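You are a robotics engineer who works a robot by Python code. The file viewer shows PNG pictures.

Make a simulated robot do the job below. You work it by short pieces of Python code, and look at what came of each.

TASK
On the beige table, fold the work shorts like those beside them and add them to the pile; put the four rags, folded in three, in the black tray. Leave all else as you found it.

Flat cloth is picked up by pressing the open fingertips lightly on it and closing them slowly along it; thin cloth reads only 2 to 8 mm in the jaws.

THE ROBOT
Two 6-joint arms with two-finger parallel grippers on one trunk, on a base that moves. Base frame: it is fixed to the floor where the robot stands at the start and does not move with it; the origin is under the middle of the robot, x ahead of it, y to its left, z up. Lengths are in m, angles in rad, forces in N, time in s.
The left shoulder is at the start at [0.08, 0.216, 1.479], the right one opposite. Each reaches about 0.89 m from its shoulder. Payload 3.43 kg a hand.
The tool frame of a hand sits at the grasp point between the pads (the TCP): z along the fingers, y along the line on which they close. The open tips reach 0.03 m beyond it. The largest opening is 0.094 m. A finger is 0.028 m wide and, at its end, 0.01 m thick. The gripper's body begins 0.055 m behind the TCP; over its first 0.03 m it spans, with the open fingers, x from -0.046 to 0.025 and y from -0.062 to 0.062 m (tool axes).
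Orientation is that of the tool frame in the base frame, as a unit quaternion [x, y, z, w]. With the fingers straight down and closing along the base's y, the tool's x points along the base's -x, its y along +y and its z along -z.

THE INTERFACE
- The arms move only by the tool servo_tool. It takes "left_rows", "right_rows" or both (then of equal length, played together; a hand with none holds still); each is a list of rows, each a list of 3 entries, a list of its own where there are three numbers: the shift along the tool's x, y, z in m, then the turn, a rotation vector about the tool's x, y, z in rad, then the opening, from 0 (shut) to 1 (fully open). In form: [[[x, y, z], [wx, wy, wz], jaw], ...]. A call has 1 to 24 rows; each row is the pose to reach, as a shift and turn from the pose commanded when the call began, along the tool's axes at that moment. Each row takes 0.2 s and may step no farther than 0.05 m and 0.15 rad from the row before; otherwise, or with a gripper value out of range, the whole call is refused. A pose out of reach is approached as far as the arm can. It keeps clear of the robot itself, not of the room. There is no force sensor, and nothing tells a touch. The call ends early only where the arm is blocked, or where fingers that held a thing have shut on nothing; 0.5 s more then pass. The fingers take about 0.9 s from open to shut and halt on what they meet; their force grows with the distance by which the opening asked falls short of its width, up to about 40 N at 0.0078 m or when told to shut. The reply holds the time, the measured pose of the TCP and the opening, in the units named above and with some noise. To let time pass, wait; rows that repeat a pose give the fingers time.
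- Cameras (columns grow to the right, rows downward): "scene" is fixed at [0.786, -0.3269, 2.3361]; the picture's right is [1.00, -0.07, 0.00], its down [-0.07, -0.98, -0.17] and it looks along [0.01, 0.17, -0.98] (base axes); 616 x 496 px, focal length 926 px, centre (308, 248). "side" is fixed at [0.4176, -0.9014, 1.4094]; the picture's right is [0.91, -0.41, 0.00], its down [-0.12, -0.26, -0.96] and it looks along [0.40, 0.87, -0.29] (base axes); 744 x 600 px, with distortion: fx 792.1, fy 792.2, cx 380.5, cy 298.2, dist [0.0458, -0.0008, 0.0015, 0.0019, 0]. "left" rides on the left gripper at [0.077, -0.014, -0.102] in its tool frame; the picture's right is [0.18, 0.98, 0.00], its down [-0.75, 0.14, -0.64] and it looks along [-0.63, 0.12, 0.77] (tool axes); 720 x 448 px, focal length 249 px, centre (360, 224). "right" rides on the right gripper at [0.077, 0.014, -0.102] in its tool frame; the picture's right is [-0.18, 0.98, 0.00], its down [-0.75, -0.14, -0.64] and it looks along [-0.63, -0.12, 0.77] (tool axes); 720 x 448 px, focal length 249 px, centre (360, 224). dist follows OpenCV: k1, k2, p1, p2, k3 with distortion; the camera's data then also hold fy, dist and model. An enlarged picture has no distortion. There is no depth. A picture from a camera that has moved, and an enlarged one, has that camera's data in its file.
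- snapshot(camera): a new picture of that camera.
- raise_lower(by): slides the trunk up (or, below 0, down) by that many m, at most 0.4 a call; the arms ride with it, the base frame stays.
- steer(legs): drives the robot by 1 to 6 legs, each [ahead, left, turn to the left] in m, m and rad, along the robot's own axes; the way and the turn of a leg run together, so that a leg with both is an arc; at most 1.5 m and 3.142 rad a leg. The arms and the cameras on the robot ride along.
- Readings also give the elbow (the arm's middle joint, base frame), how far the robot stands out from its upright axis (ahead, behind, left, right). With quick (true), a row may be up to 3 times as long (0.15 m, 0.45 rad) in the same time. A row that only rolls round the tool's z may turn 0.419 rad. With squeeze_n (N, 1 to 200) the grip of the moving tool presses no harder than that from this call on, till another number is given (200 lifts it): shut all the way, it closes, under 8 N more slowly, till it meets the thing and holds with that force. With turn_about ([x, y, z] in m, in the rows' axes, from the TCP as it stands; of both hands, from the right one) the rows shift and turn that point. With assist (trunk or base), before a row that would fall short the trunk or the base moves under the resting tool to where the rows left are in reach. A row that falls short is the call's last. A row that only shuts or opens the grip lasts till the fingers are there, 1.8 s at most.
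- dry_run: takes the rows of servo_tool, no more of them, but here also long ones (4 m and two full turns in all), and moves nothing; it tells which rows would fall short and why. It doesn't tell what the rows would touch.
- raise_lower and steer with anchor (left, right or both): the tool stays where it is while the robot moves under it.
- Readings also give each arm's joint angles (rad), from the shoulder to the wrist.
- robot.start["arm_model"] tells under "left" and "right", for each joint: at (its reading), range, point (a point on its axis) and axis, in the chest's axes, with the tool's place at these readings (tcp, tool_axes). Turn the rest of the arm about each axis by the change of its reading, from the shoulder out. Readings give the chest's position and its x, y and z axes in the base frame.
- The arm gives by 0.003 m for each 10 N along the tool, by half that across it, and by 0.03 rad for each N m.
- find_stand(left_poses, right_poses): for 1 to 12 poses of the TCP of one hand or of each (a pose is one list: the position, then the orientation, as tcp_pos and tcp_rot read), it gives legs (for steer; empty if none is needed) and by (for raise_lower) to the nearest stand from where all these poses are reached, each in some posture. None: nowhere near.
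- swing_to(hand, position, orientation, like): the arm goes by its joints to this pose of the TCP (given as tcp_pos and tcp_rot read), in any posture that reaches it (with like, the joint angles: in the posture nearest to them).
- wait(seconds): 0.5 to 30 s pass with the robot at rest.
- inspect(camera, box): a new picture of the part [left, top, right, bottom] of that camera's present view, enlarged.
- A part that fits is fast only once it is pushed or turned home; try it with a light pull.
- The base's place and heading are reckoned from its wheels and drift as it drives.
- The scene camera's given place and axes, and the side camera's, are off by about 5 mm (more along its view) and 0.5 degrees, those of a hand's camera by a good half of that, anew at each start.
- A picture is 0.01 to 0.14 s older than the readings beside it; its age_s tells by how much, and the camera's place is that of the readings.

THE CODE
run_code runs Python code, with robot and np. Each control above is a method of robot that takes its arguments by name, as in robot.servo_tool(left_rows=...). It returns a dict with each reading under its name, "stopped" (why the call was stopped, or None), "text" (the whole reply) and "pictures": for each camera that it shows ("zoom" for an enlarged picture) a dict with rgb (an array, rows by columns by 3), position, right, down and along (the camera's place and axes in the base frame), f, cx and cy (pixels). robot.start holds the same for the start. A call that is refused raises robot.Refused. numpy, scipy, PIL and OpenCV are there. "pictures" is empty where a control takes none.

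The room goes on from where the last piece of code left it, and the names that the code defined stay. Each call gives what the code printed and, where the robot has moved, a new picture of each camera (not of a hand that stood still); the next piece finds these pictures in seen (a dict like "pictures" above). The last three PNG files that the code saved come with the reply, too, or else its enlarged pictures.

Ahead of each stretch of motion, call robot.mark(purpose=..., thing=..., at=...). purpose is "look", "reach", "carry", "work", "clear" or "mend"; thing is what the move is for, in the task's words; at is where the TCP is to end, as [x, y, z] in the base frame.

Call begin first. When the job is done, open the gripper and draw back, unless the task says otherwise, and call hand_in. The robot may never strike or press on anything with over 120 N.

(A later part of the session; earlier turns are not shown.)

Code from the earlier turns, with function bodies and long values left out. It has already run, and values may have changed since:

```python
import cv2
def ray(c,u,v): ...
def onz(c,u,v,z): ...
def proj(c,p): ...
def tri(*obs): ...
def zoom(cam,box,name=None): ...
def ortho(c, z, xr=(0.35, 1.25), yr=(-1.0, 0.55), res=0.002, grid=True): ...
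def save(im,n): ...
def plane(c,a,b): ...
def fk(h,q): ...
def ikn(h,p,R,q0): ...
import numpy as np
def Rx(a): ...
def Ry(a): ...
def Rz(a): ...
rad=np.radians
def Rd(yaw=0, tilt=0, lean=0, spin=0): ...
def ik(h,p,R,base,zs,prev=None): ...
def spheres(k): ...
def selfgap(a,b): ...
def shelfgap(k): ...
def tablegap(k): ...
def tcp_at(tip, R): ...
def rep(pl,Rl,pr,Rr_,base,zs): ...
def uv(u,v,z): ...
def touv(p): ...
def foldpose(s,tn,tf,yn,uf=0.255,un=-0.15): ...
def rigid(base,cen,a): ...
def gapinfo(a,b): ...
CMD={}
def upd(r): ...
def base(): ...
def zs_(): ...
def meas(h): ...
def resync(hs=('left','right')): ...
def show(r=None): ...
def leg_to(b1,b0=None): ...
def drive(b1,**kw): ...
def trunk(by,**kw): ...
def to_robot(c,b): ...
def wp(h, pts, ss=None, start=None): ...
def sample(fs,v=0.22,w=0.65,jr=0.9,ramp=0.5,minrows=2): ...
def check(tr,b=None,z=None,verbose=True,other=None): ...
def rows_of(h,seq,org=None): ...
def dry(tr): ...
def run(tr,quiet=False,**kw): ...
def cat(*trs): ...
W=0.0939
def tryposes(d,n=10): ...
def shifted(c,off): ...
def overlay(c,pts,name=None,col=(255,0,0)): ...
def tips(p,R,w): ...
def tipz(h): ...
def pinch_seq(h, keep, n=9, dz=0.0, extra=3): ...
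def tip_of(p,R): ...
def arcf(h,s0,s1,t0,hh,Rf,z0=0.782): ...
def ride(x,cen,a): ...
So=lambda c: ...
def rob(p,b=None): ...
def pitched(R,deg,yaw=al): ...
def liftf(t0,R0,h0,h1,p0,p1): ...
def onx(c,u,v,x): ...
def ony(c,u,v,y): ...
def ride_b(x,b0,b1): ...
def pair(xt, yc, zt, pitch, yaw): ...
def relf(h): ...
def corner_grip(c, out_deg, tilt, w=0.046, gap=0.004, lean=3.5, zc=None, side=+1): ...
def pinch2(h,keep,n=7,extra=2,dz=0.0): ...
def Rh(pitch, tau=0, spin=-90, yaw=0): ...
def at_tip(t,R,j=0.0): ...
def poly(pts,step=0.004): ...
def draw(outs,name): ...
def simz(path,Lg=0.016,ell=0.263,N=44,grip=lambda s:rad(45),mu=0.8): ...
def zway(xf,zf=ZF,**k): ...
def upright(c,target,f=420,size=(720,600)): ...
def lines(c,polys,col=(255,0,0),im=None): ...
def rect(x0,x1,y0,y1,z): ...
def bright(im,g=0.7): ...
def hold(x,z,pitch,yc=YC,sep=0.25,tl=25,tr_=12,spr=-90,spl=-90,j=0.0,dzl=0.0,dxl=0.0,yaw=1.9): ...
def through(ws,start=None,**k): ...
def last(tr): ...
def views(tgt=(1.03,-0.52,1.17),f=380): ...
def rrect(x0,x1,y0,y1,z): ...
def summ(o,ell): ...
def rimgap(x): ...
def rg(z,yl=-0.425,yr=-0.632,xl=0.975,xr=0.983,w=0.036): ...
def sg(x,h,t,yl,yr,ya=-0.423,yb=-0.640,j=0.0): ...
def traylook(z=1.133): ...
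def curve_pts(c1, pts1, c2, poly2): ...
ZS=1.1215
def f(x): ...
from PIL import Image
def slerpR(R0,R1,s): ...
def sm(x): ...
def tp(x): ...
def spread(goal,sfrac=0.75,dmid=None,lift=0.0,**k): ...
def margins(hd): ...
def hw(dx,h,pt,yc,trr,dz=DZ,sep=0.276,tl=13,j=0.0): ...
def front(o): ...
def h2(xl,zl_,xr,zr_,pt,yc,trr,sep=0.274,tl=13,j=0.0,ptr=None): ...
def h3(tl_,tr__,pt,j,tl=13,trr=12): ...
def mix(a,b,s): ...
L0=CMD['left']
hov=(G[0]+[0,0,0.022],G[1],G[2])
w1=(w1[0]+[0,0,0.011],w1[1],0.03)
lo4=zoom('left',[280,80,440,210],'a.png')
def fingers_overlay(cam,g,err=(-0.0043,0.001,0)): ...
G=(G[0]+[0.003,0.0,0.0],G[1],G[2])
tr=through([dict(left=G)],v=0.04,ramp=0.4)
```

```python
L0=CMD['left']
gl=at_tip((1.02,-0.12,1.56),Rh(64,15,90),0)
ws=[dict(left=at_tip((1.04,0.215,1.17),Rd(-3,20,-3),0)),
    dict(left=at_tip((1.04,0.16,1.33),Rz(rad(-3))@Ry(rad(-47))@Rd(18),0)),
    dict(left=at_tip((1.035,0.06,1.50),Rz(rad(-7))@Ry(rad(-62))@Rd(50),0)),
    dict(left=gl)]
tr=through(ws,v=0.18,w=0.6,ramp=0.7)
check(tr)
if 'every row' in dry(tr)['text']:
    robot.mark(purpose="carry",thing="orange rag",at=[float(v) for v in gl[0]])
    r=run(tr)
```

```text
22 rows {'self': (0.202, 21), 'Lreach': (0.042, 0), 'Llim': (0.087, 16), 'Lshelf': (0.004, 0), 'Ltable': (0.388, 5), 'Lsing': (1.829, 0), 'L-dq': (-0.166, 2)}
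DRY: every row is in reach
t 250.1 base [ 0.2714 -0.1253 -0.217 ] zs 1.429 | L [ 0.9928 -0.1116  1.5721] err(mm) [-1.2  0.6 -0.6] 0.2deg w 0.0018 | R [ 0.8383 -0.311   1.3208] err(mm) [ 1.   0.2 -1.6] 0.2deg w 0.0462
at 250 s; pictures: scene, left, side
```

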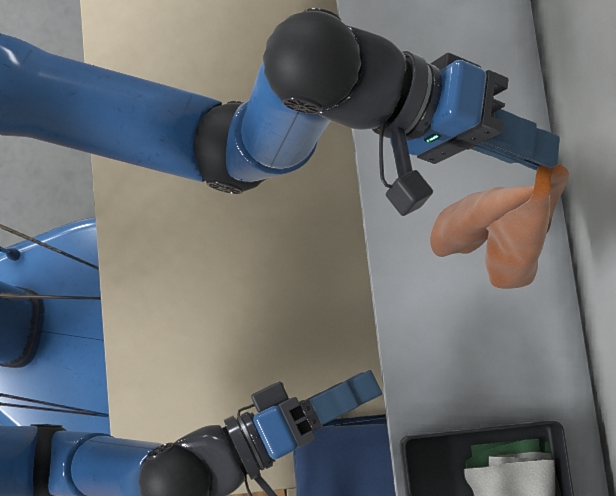

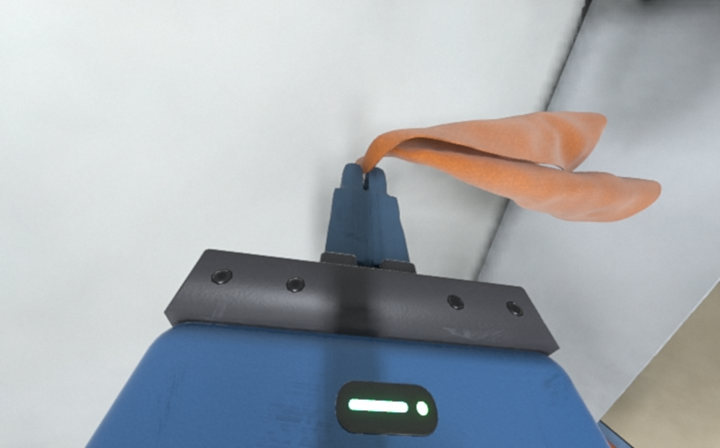

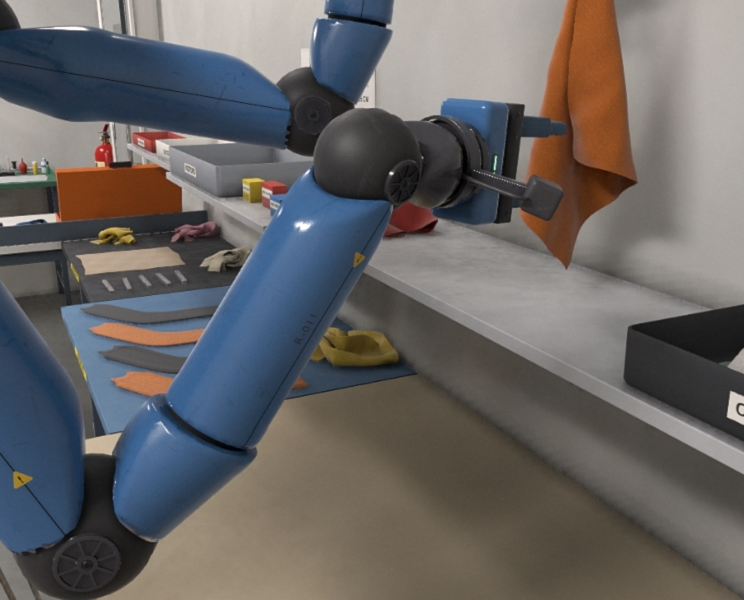

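```python
zsd=So(zoom('side',[480,0,700,290],'a.png'))
zl=zoom('left',[350,80,690,250],'b.png')
r_=robot.snapshot(camera='right')['pictures']['right'];Image.fromarray(r_['rgb']).save('c.png')
zso=So(zoom('scene',[410,140,590,310]))
```

```text
at 255 s; pictures: a.png, b.png, c.png
```

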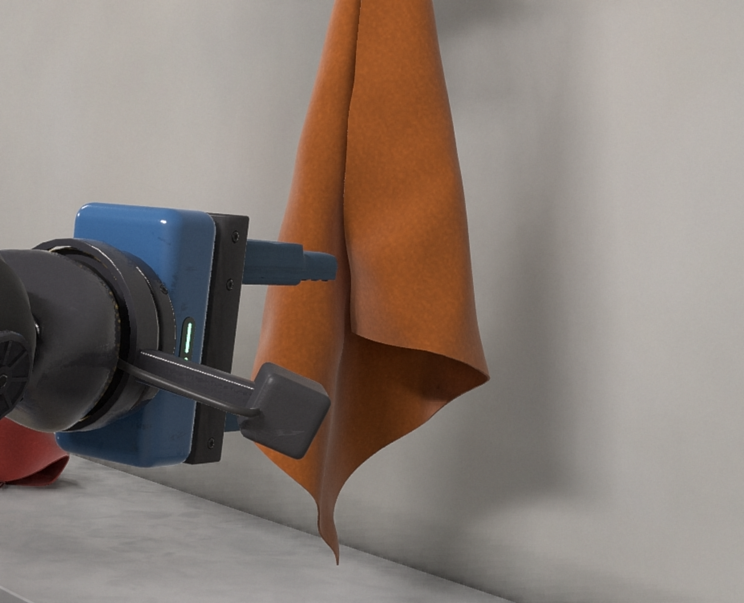

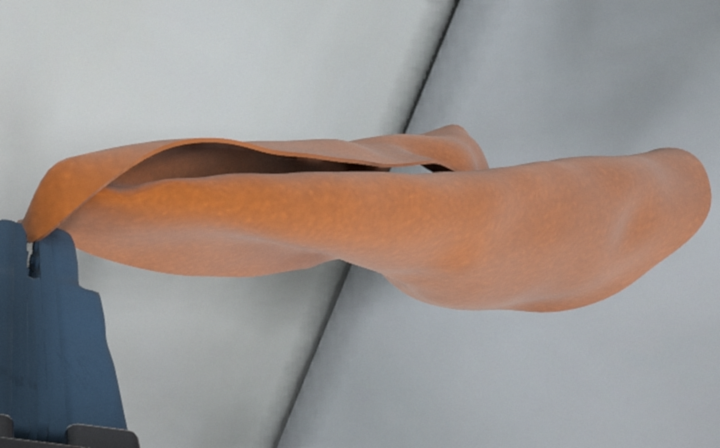

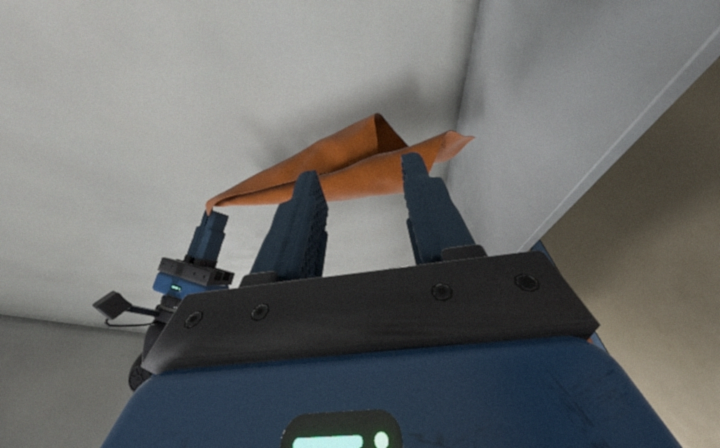

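```python
zsd=So(zoom('side',[530,90,660,240],'a.png'))
zr=zoom('right',[300,100,440,200],'b.png')
zso=So(zoom('scene',[420,170,560,300],'c.png'))
zl=zoom('left',[480,90,680,230])
```

```text
at 255 s; pictures: a.png, b.png, c.png
```

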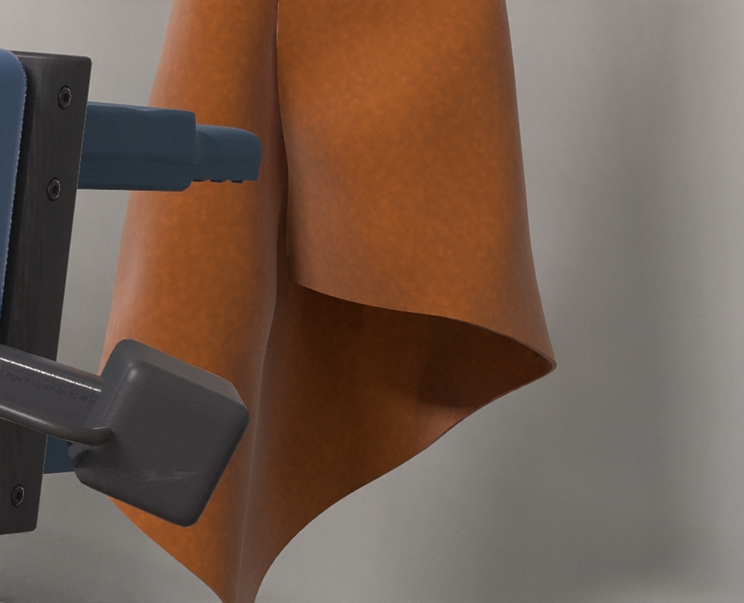

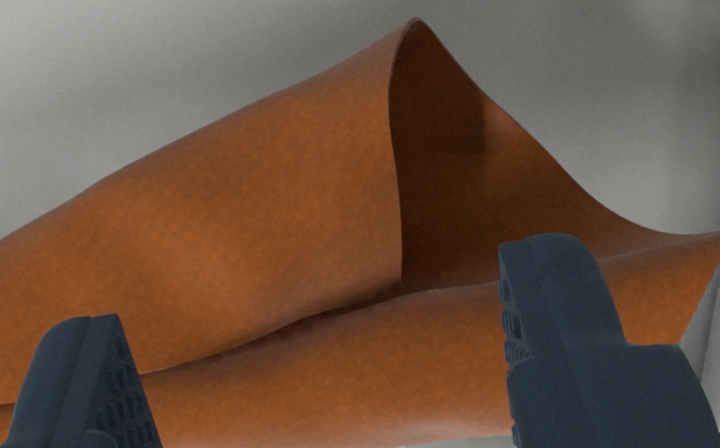

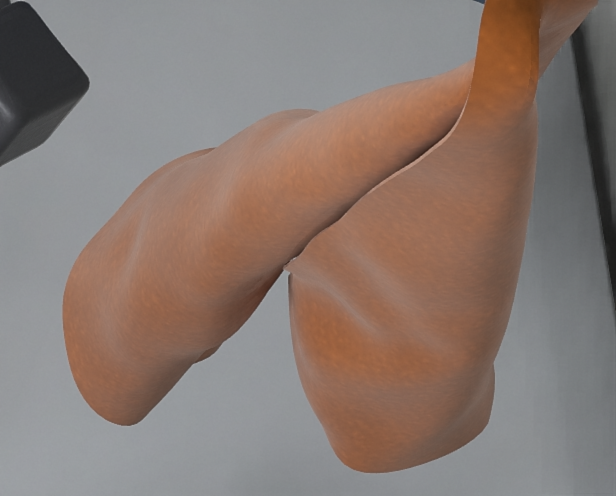

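```python
print(tri((zsd,291,281),(zr,401,287),(zso,290,270)),tri((zsd,555,366),(zr,415,18)))
f=lambda x: at_tip((1.02-0.01*x,-0.12+0.02*x,1.56),Rh(64+2*x,15,90-100*x),0)
tr=sample(dict(left=f),w=0.7,ramp=0.8)
check(tr)
if 'every row' in dry(tr)['text']:
    robot.mark(purpose="work",thing="orange rag",at=[float(v) for v in f(1)[0]])
    r=run(tr)
```

```text
(array([ 1.0094, -0.152 ,  1.2957]), [0.0023, 0.002, 0.0003]) (array([ 1.0778, -0.1904,  1.2729]), [0.0005, 0.0005])
17 rows {'self': (0.202, 0), 'Lreach': (0.188, 0), 'Llim': (0.13, 15), 'Lshelf': (0.198, 15), 'Ltable': (0.505, 16), 'Lsing': (1.86, 0), 'L-dq': (-0.131, 4)}
DRY: every row is in reach
t 259.3 base [ 0.2714 -0.1254 -0.217 ] zs 1.429 | L [ 0.9816 -0.0913  1.5705] err(mm) [-1.9  0.9 -1.3] 0.6deg w 0.0018 | R [ 0.8382 -0.3109  1.3209] err(mm) [ 0.9  0.3 -1.5] 0.2deg w 0.0462
at 260 s; pictures: scene, left, side
```

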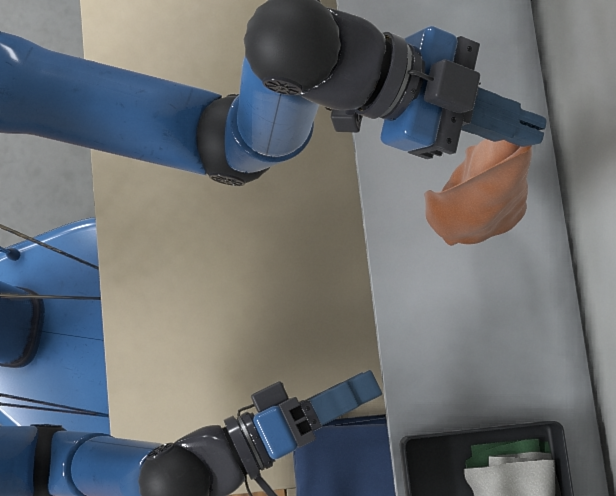

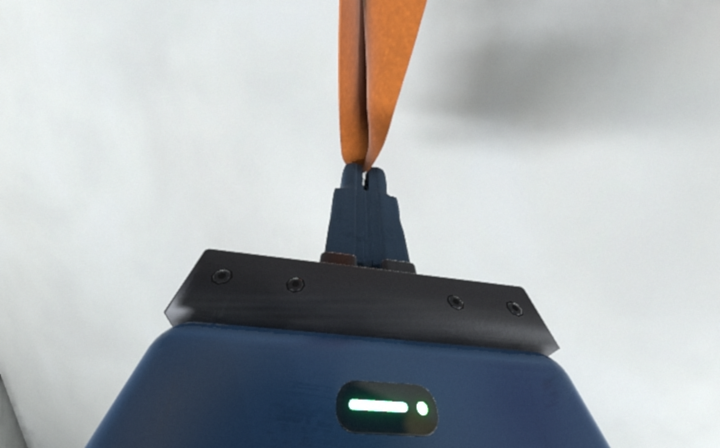

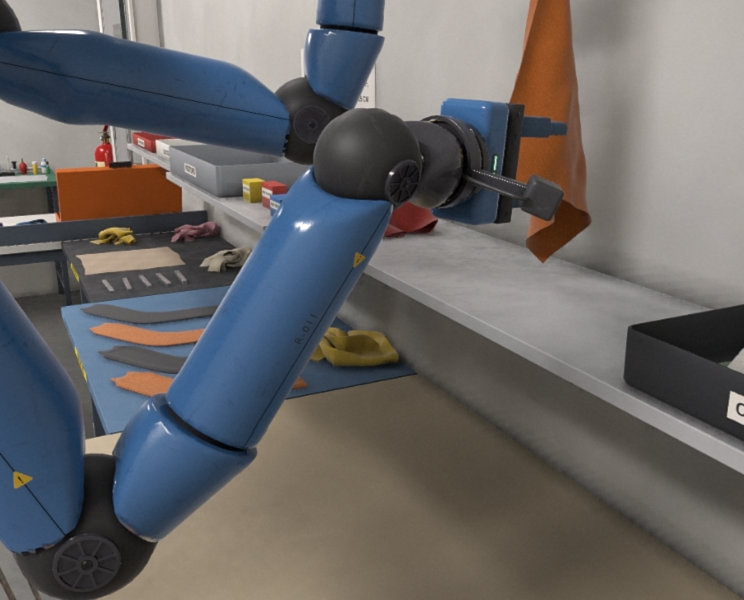

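```python
zsd=So(zoom('side',[470,60,650,280],'a.png'))
zr=zoom('right',[280,110,490,250],'b.png')
zso=So(zoom('scene',[410,125,560,255],'c.png'))
```

```text
at 264 s; pictures: a.png, b.png, c.png
```

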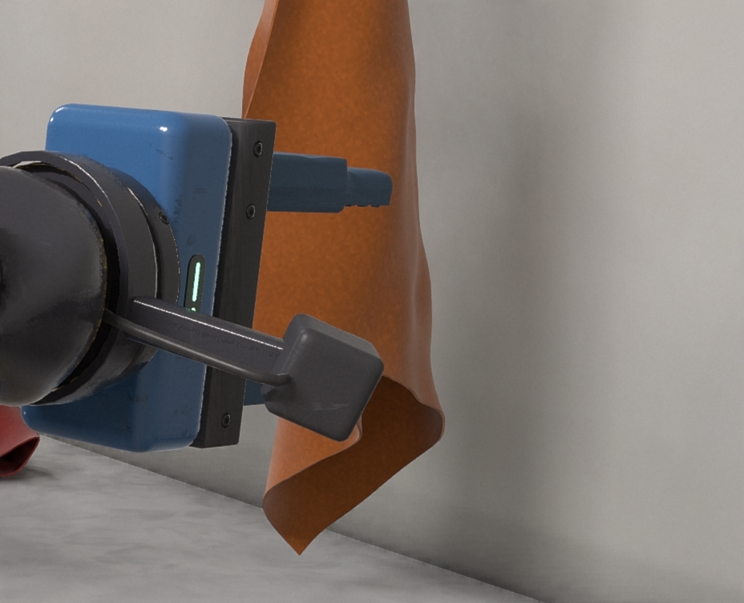

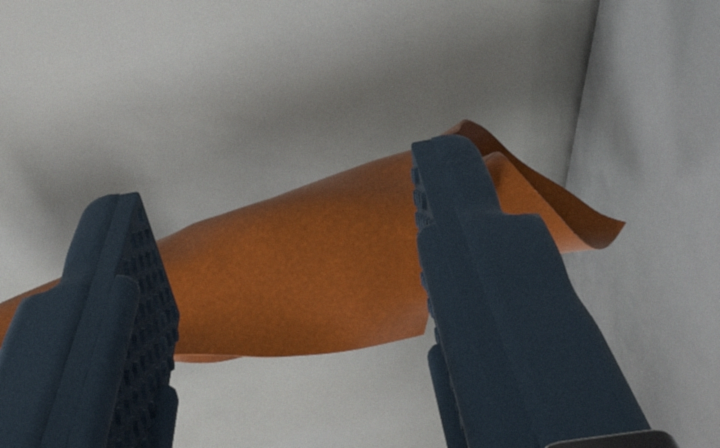

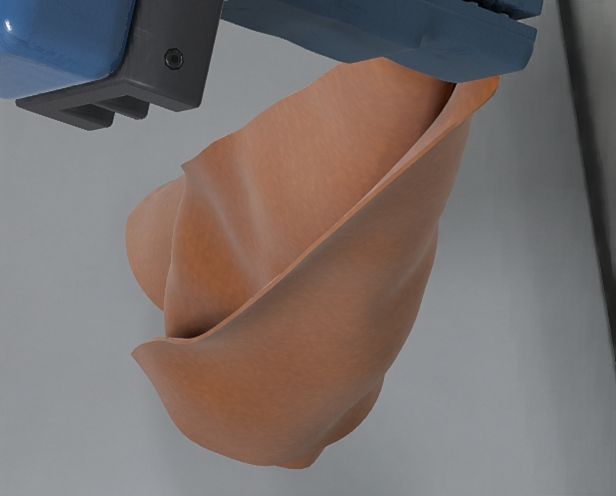

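```python
print(tri((zr,424,335),(zso,131,352)))
f=lambda x: at_tip((1.01+0.015*x,-0.10-0.01*x,1.56),Rh(66-2*x,15,-10-80*x),0)
tr=sample(dict(left=f),w=0.6,ramp=0.8)
check(tr)
if 'every row' in dry(tr)['text']:
    robot.mark(purpose="work",thing="orange rag",at=[float(v) for v in f(1)[0]])
    r=run(tr)
```

```text
(array([ 0.953 , -0.1119,  1.2743]), [0.01, 0.01])
16 rows {'self': (0.21, 15), 'Lreach': (0.186, 15), 'Llim': (0.13, 0), 'Lshelf': (0.198, 0), 'Ltable': (0.505, 0), 'Lsing': (1.854, 15), 'L-dq': (-0.111, 9)}
DRY: every row is in reach
t 269.8 base [ 0.2714 -0.1254 -0.217 ] zs 1.429 | L [ 0.9975 -0.1014  1.5725] err(mm) [-1.5  0.8 -0.2] 0.7deg w 0.0018 | R [ 0.8382 -0.3109  1.3209] err(mm) [ 0.9  0.3 -1.5] 0.2deg w 0.0462
at 270 s; pictures: scene, left, side
```

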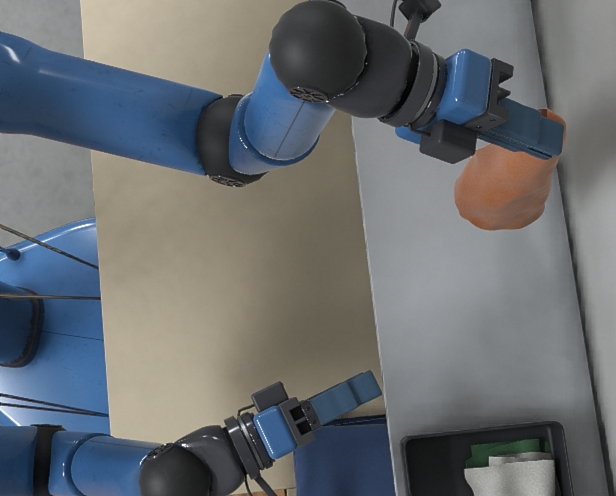

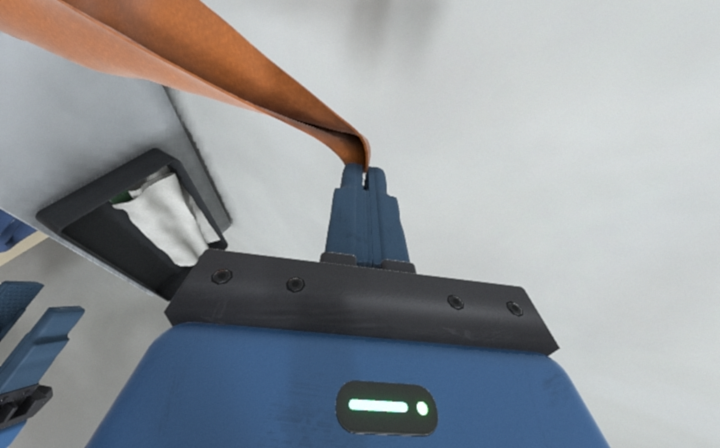

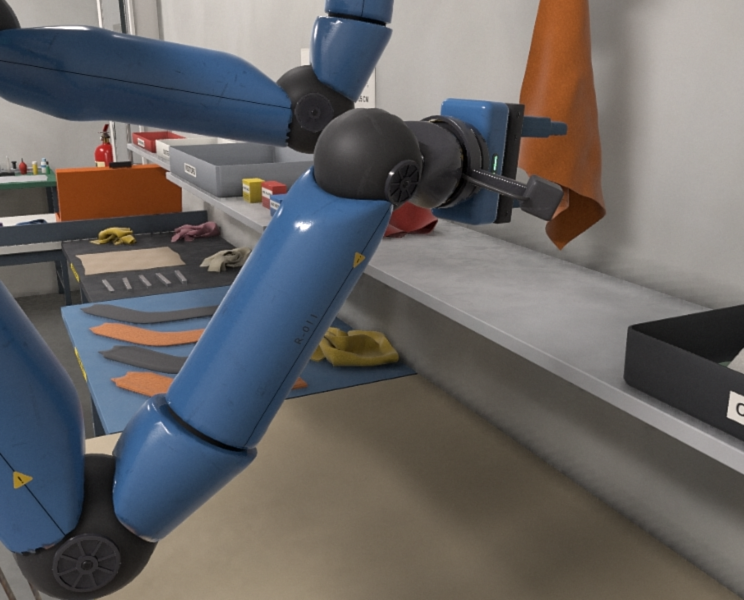

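```python
zsd=So(zoom('side',[470,40,650,270],'a.png'))
zr=zoom('right',[190,100,490,270],'b.png')
zl=zoom('left',[0,0,380,200],'c.png')
```

```text
at 270 s; pictures: a.png, b.png, c.png
```

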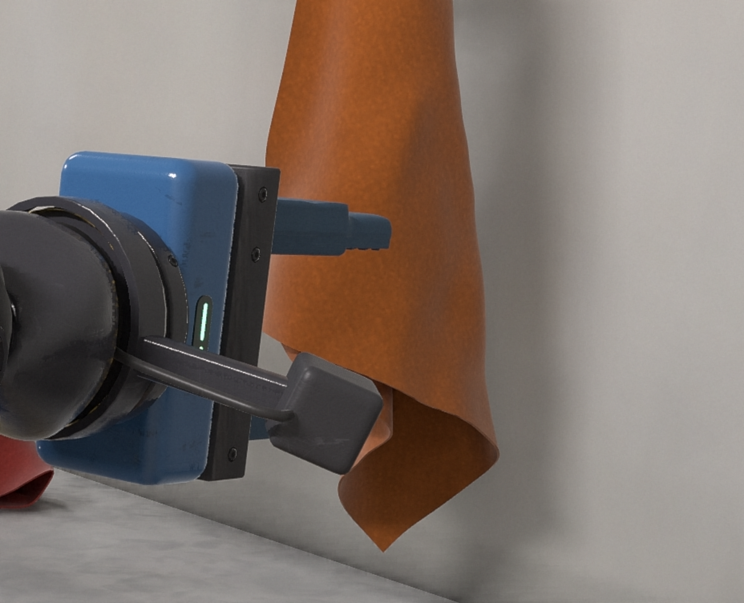

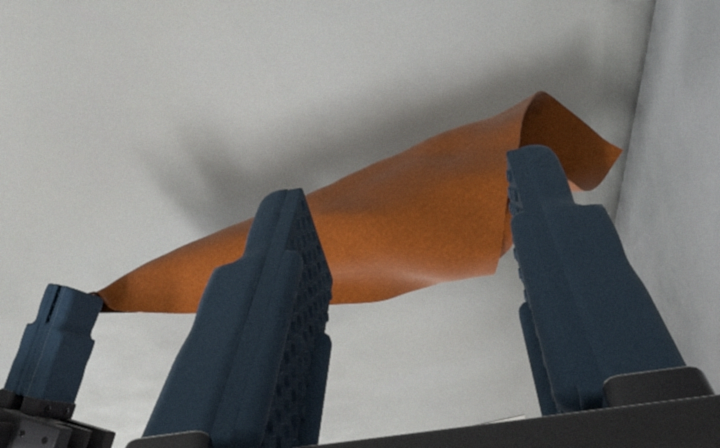

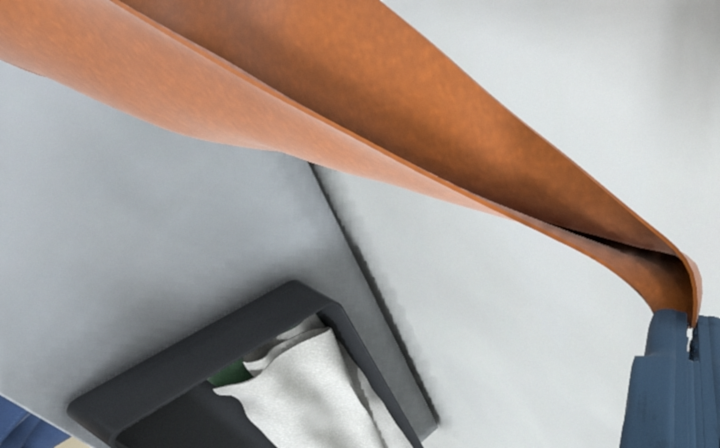

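```python
zr2=zoom('right',[350,120,450,230],'a.png')
zso=So(zoom('scene',[440,110,580,240],'b.png'))
print(curve_pts(zsd,[(265,334),(300,352),(385,385),(440,405),(470,422),(497,455)],zr,[(496,273),(500,240),(506,200),(515,160),(520,135),(528,105),(538,92)]))
o,d=ray(zr,496,273)
for t in (0.26,0.28,0.30,0.32,0.34,0.36): 
    P=o+t*d;print(P,proj(zsd,P[None])[0],proj(zl,P[None])[0],proj(zso,P[None])[0])
```

```text
[[ 1.063   0.035   1.263   0.0001]
 [ 1.0351 -0.0378  1.2644  0.0002]
 [ 1.1131 -0.005   1.2385  0.0003]
 [ 1.2073  0.0652  1.2106  0.    ]
 [ 1.1797  0.0046  1.212   0.0001]
 [ 1.1219 -0.0873  1.2144  0.0002]]
[ 0.9062 -0.1993  1.2909] [269.0358 355.232 ] [-46.8816 362.3454] [-115.735   682.0319]
[ 0.9165 -0.1823  1.2892] [266.5979 352.5536] [-59.0415 316.5045] [-86.8693 624.0584]
[ 0.9269 -0.1653  1.2875] [264.2681 349.9937] [-72.1941 266.9207] [-58.2615 566.6028]
[ 0.9373 -0.1483  1.2859] [262.0391 347.5447] [-86.4664 213.1162] [-29.908 509.658]
[ 0.9477 -0.1312  1.2842] [259.9047 345.1996] [-102.0076  154.528 ] [ -1.8055 453.2173]
[ 0.958  -0.1142  1.2825] [257.8588 342.9518] [-118.9948   90.4886] [ 26.0493 397.274 ]
at 270 s; pictures: a.png, b.png
```

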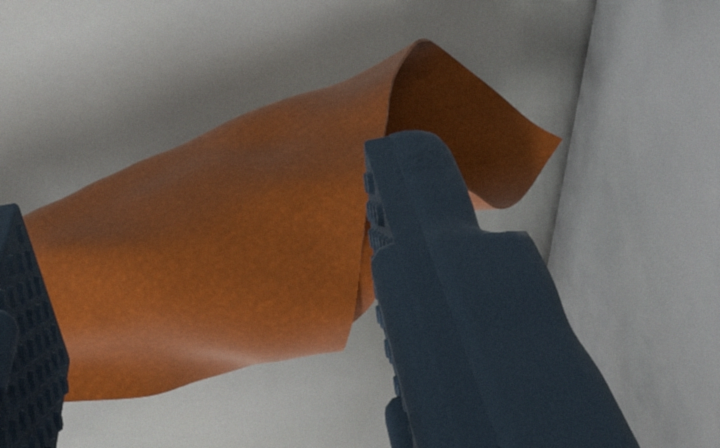

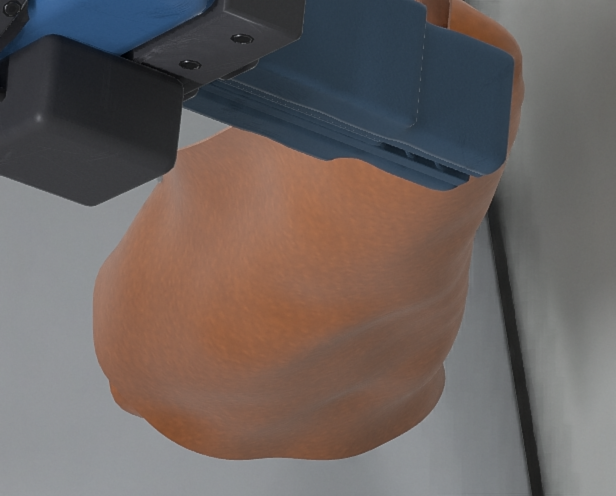

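```python
f=lambda x: at_tip((1.025-0.005*x,-0.11+0.015*x,1.56+0.01*x),Rh(64+3*x,15-22*x,-90+108*x),0)
tr=sample(dict(left=f),w=0.6,ramp=0.9)
check(tr)
if 'every row' in dry(tr)['text']:
    robot.mark(purpose="work",thing="orange rag",at=[float(v) for v in f(1)[0]])
    r=run(tr)
    robot.wait(seconds=1.0)
    zsd=So(zoom('side',[470,40,650,270],'a.png'))
    zr=zoom('right',[250,100,490,250],'b.png')
    zso=So(zoom('scene',[410,125,570,275],'c.png'))
```

```text
21 rows {'self': (0.156, 20), 'Lreach': (0.176, 20), 'Llim': (0.15, 5), 'Lshelf': (0.207, 0), 'Ltable': (0.516, 0), 'Lsing': (1.81, 20), 'L-dq': (-0.108, 15)}
DRY: every row is in reach
t 275.1 base [ 0.2714 -0.1254 -0.217 ] zs 1.429 | L [ 0.9911 -0.098   1.5807] err(mm) [-1.5  0.7 -0.9] 0.3deg w 0.0018 | R [ 0.8382 -0.3109  1.3209] err(mm) [ 0.9  0.3 -1.5] 0.2deg w 0.0462
at 278 s; pictures: scene, left, side, a.png, b.png, c.png
```

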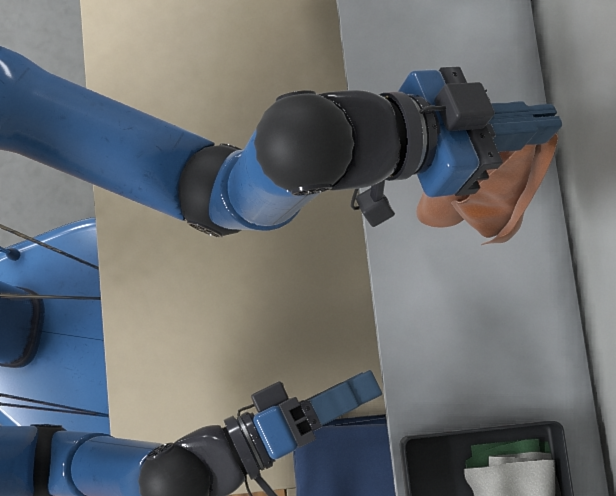

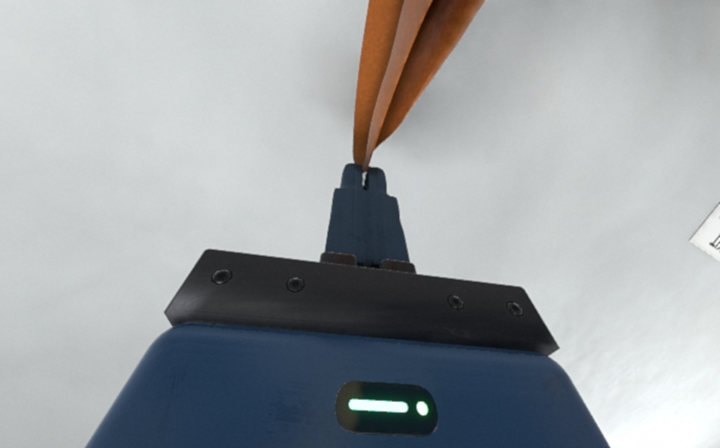

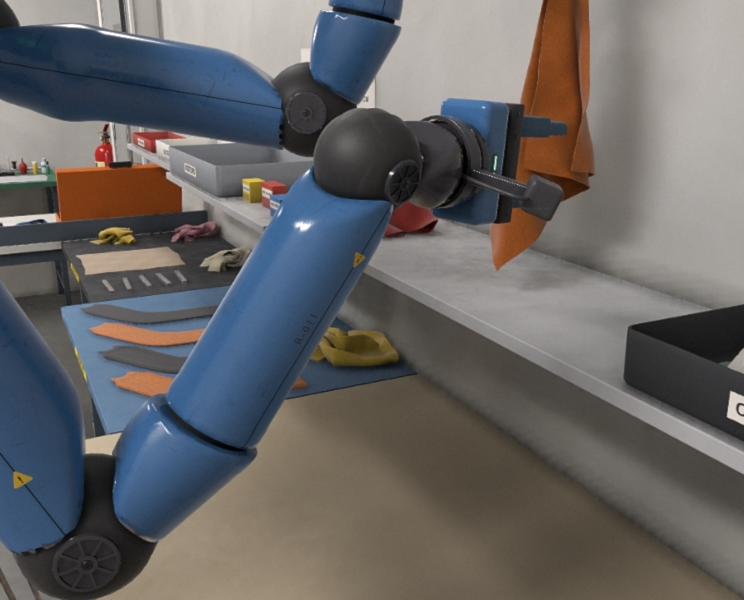

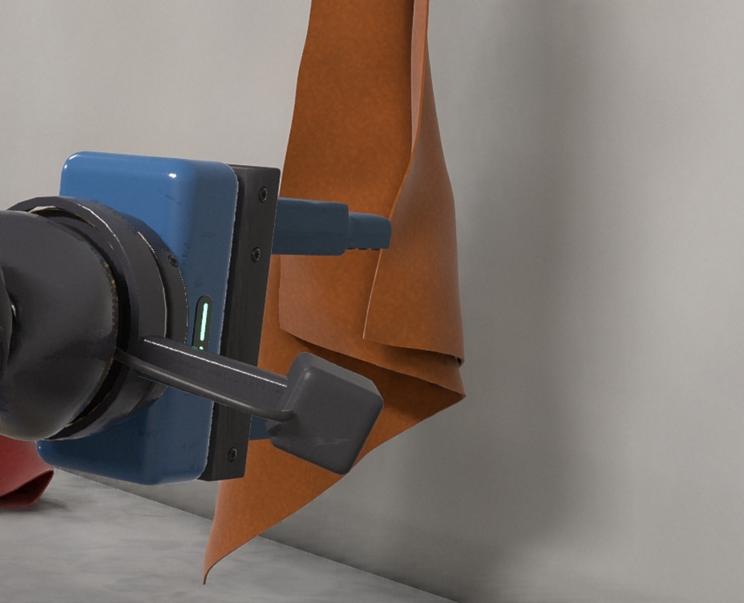

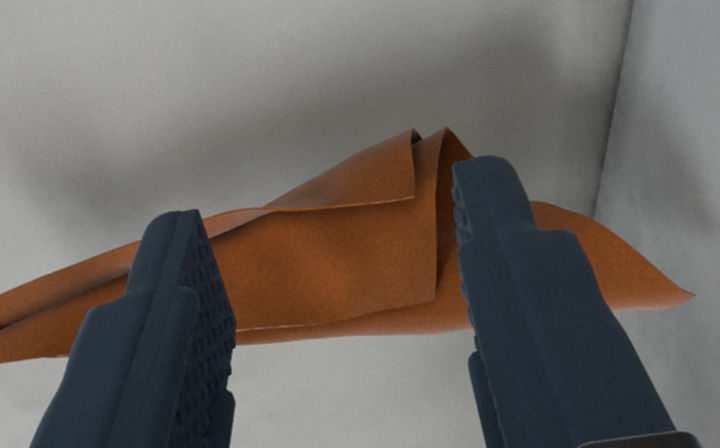

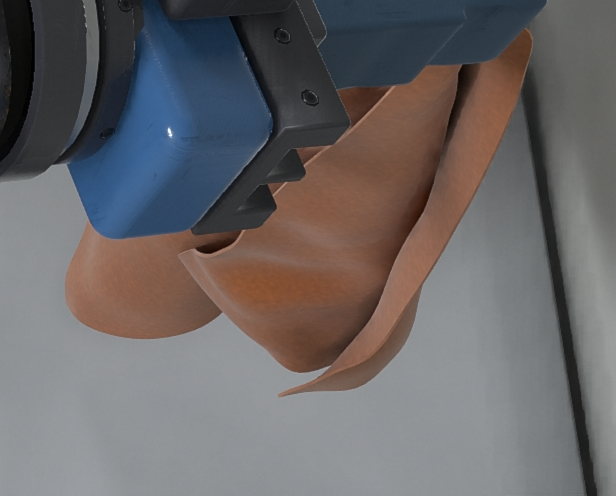

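```python
print('c2',tri((zso,279,395),(zsd,364,338),(zr,414,197)),'c1',tri((zso,179,256),(zsd,281,328),(zr,435,299)))
print('edge B',curve_pts(zsd,[(380,343),(400,347),(430,350),(450,355),(463,360)],zso,[(279,395),(320,391),(355,388),(385,370),(405,345),(418,305)]))
print('edge A',curve_pts(zsd,[(369,305),(376,272),(390,215),(402,175),(412,130)],zso,[(279,395),(300,387),(325,374),(350,345),(375,305),(392,265),(420,222),(440,170),(460,115)]))
print('lobe1 lower edge',curve_pts(zsd,[(300,336),(340,351),(380,365),(420,377),(463,395)],zso,[(179,256),(215,305),(260,345),(290,370),(320,370),(345,345)]))
```

```text
c2 (array([ 1.0001, -0.1499,  1.2851]), [0.0074, 0.0088, 0.0023]) c1 (array([ 0.9767, -0.1021,  1.2841]), [0.0003, 0.0031, 0.0029])
edge B [[ 1.0025 -0.1515  1.2847  0.0045]
 [ 1.0064 -0.1537  1.2829  0.0002]
 [ 1.0233 -0.153   1.2805  0.0001]
 [ 1.0353 -0.152   1.2774  0.    ]
 [ 1.0524 -0.1402  1.2727  0.    ]]
edge A [[ 0.9971 -0.153   1.3019  0.0069]
 [ 0.9953 -0.1562  1.3164  0.0054]
 [ 0.9927 -0.162   1.341   0.0025]
 [ 0.9913 -0.1662  1.3578  0.0001]
 [ 0.9938 -0.1675  1.3762  0.    ]]
lobe1 lower edge [[ 0.9822 -0.1118  1.284   0.    ]
 [ 0.9945 -0.1259  1.2783  0.    ]
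 [ 1.0078 -0.1378  1.2727  0.0001]
 [ 1.0285 -0.1405  1.2664  0.    ]
 [ 1.0438 -0.1389  1.2568  0.0087]]
at 278 s; pictures: none, as the robot has not moved
```

```python
zsd=So(zoom('side',[520,120,620,210],'a.png'))
zr=zoom('right',[340,130,430,210],'b.png')
zso=So(zoom('scene',[445,185,535,255],'c.png'))
```

```text
at 278 s; pictures: a.png, b.png, c.png
```

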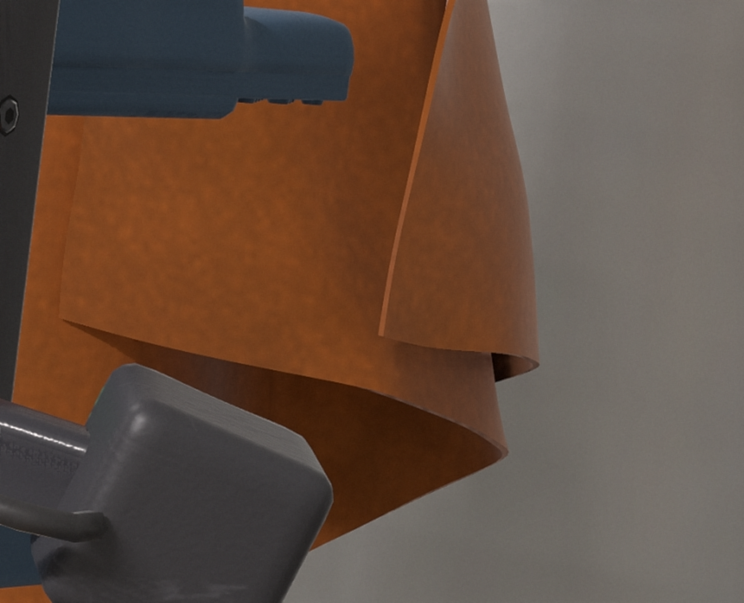

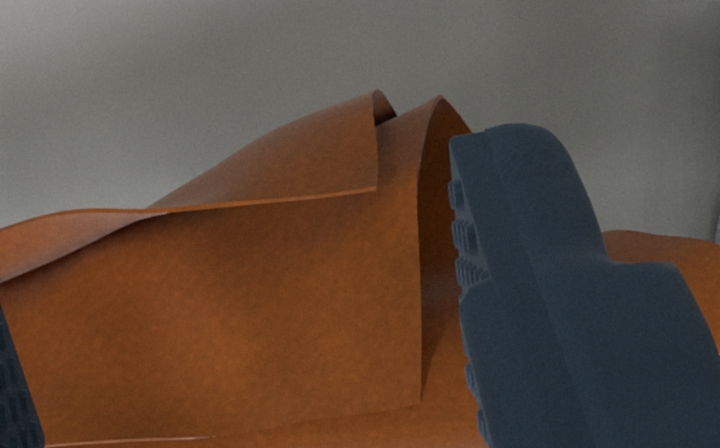

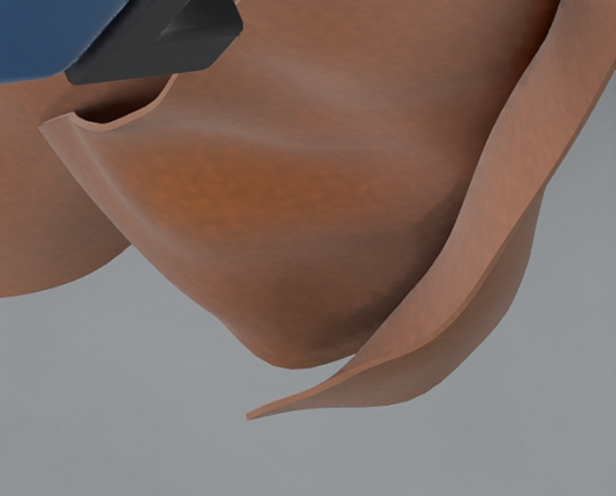

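```python
print('c2',tri((zso,247,417),(zsd,380,335),(zr,376,190)),tri((zso,247,417),(zr,376,190)),tri((zso,247,417),(zsd,380,335)),'c1',tri((zso,39,127),(zsd,60,318),(zr,420,402)))
print('edge B',curve_pts(zr,[(377,165),(376,140),(374,110),(373,95)],zso,[(247,417),(310,408),(380,405),(420,394),(470,350),(515,305),(535,240)]))
print('edge A',curve_pts(zr,[(330,194),(270,201),(210,207),(150,211),(70,211)],zso,[(247,417),(300,395),(350,372),(400,357),(445,328),(485,270),(545,180),(610,75)]))
print('lobe1',curve_pts(zr,[(421,330),(418,250),(418,180),(425,130),(440,97)],zso,[(39,127),(100,205),(160,270),(215,315),(255,358),(295,369),(355,353)]))
```

```text
c2 (array([ 1.0054, -0.1536,  1.2843]), [0.001, 0.0018, 0.0026]) (array([ 1.0051, -0.1531,  1.283 ]), [0.0016, 0.0016]) (array([ 1.0059, -0.1547,  1.2858]), [0.0001, 0.0001]) c1 (array([ 0.9755, -0.1009,  1.2825]), [0.0011, 0.0019, 0.0027])
edge B [[ 1.0101 -0.1536  1.2812  0.    ]
 [ 1.019  -0.1528  1.2797  0.    ]
 [ 1.0289 -0.1529  1.2781  0.    ]
 [ 1.0352 -0.1517  1.2771  0.    ]]
edge A [[ 1.0036 -0.1556  1.2944  0.0006]
 [ 1.0033 -0.1577  1.3091  0.    ]
 [ 1.005  -0.1586  1.3237  0.    ]
 [ 1.008  -0.1589  1.3385  0.    ]
 [ 1.0138 -0.1593  1.3583  0.    ]]
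lobe1 [[ 0.9861 -0.1144  1.2772  0.0001]
 [ 1.     -0.1301  1.2742  0.    ]
 [ 1.0122 -0.1423  1.2709  0.    ]
 [ 1.0288 -0.1416  1.2653  0.    ]
 [ 1.0332 -0.1427  1.2595  0.0033]]
at 278 s; pictures: none, as the robot has not moved
```

```python
Rg=Rd(7,80)
g_tip=np.array([1.0205,-0.1595,1.289])
pre=at_tip(g_tip-0.042*Rg[:,2],Rg,0.25)
mid=mix(CMD['right'],pre,0.55);mid=(mid[0]+[-0.015,0.0,0.005],slerpR(CMD['right'][1],Rg,0.7),0.33)
tr=through([dict(right=mid),dict(right=pre)],v=0.16,w=0.7,ramp=0.7)
check(tr);check(dict(right=[at_tip(g_tip,Rg,0.25)]*2))
if 'every row' in dry(tr)['text']:
    robot.mark(purpose="reach",thing="orange rag",at=[float(v) for v in at_tip(g_tip,Rg)[0]])
    r=run(tr)
    zr2=zoom('right',[300,100,430,210],'a.png')
    zsd=So(zoom('side',[520,120,620,210],'b.png'))
    zso=So(zoom('scene',[425,185,535,265],'c.png'))
```

```text
15 rows {'self': (0.005, 14), 'Rreach': (0.2, 14), 'Rlim': (0.298, 2), 'Rshelf': (0.098, 14), 'Rtable': (0.258, 4), 'Rsing': (0.972, 14), 'R-dq': (-0.173, 11)}
2 rows {'self': (0.02, 1), 'Rreach': (0.159, 0), 'Rlim': (0.952, 1), 'Rshelf': (0.081, 1), 'Rtable': (0.324, 0), 'Rsing': (0.873, 0), 'R-dq': (-0.0, 1)}
DRY: every row is in reach
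t 281.3 base [ 0.2714 -0.1254 -0.217 ] zs 1.429 | L [ 0.9911 -0.0981  1.5808] err(mm) [-1.5  0.6 -0.8] 0.2deg w 0.0018 | R [ 0.9519 -0.1679  1.3   ] err(mm) [ 1.8  0.2 -1.5] 0.4deg w 0.0240
at 281 s; pictures: scene, right, side, a.png, b.png, c.png
```

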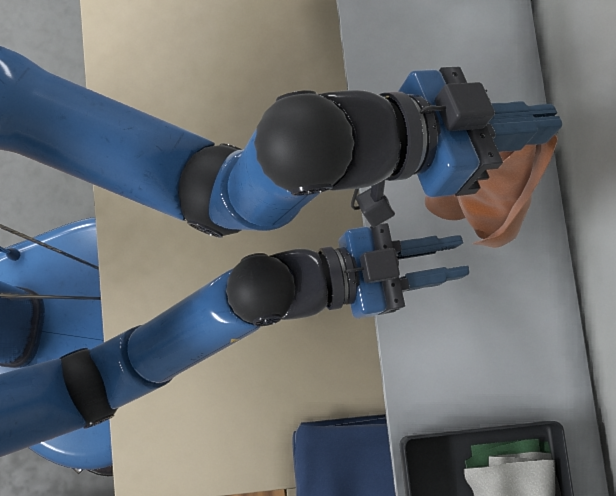

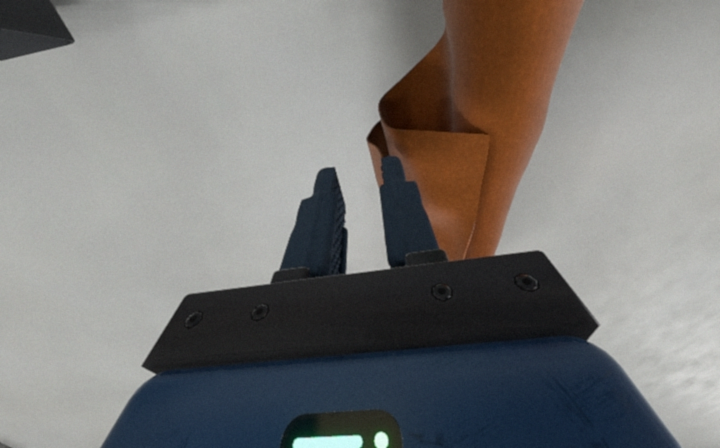

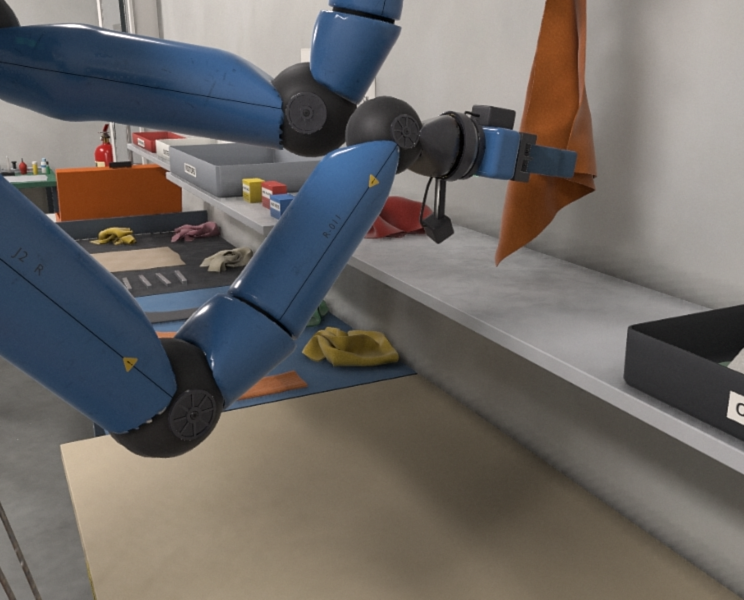

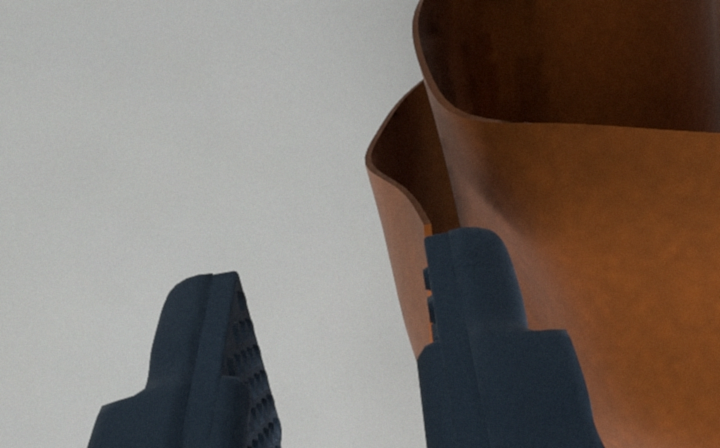

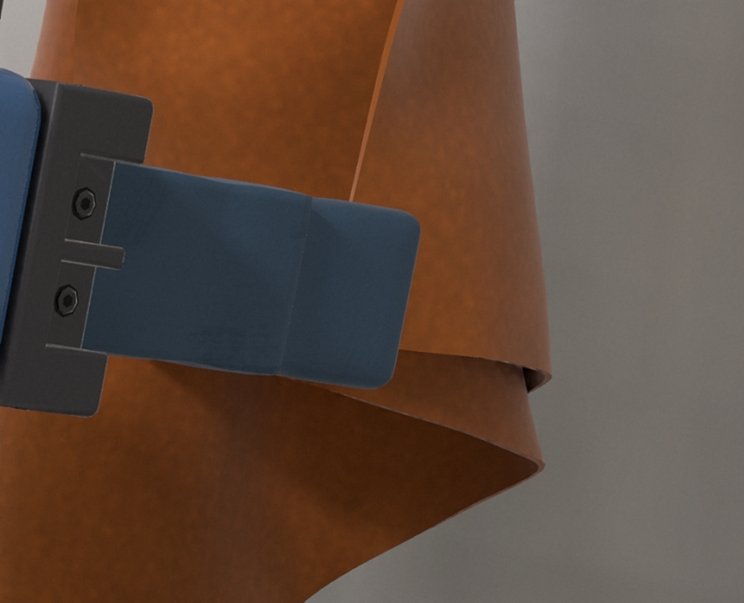

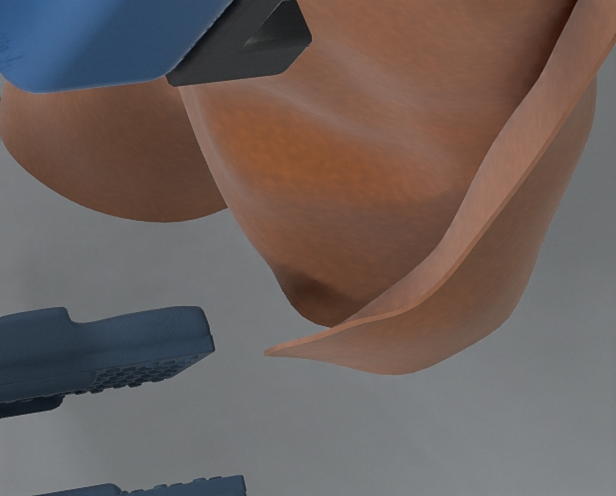

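```python
p,e=tri((zso,264,352),(zr2,428,226));print(p,e)
pm,Rm=meas('right');print('in tool',Rm.T@(p-pm))
B=curve_pts(zr2,[(420,208),(400,186),(378,172),(367,158)],zso,[(264,352),(310,361),(360,371),(400,375),(440,364),(500,330),(530,270)]);print(B)
Lb=curve_pts(zr2,[(600,126),(520,122),(470,117),(440,98),(416,45)],zso,[(182,90),(205,160),(235,220),(272,272),(290,305),(325,327),(360,320)]);print(Lb)
print((Lb[:,:3]-pm)@Rm)
print('c1',tri((zso,182,90),(seen['right'],489,134)))
```

```text
[ 0.9956 -0.1496  1.2839] [0.0026, 0.0026]
in tool [0.0078 0.0131 0.0477]
[[ 1.0497 -0.1414  1.2948  0.    ]
 [ 1.0482 -0.145   1.2892  0.    ]
 [ 1.0038 -0.1527  1.2765  0.    ]
 [ 1.0085 -0.1537  1.2749  0.    ]]
[[ 0.9937 -0.1195  1.2743  0.0001]
 [ 0.9998 -0.1302  1.2726  0.    ]
 [ 1.0035 -0.1371  1.271   0.    ]
 [ 1.0067 -0.1409  1.2678  0.0001]
 [ 1.0126 -0.1428  1.2601  0.    ]]
[[0.0168 0.0433 0.0509]
 [0.0178 0.032  0.0559]
 [0.0188 0.0247 0.0591]
 [0.0215 0.0206 0.0623]
 [0.0281 0.018  0.0692]]
c1 (array([ 0.9829, -0.0905,  1.2801]), [0.0051, 0.0051])
at 281 s; pictures: none, as the robot has not moved
```

```python
p0,R0,j0=CMD['right']
a=(p0+R0@np.array([0.0,0.006,0.012]),R0,0.25);b=(p0+R0@np.array([0.001,0.0055,0.036]),R0,0.24)
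tr=through([dict(right=a),dict(right=b)],v=0.06,ramp=0.4)
r=run(tr)
zr2=zoom('right',[300,100,430,210],'a.png')
zsd=So(zoom('side',[530,120,630,210],'b.png'))
zso=So(zoom('scene',[435,185,545,265],'c.png'))
```

```text
t 282.7 base [ 0.2714 -0.1254 -0.217 ] zs 1.429 | L [ 0.9912 -0.0979  1.5807] err(mm) [-1.4  0.8 -0.9] 0.2deg w 0.0018 | R [ 0.9865 -0.1586  1.2923] err(mm) [ 2.  -0.2 -2. ] 0.4deg w 0.0240
at 283 s; pictures: scene, right, side, a.png, b.png, c.png
```

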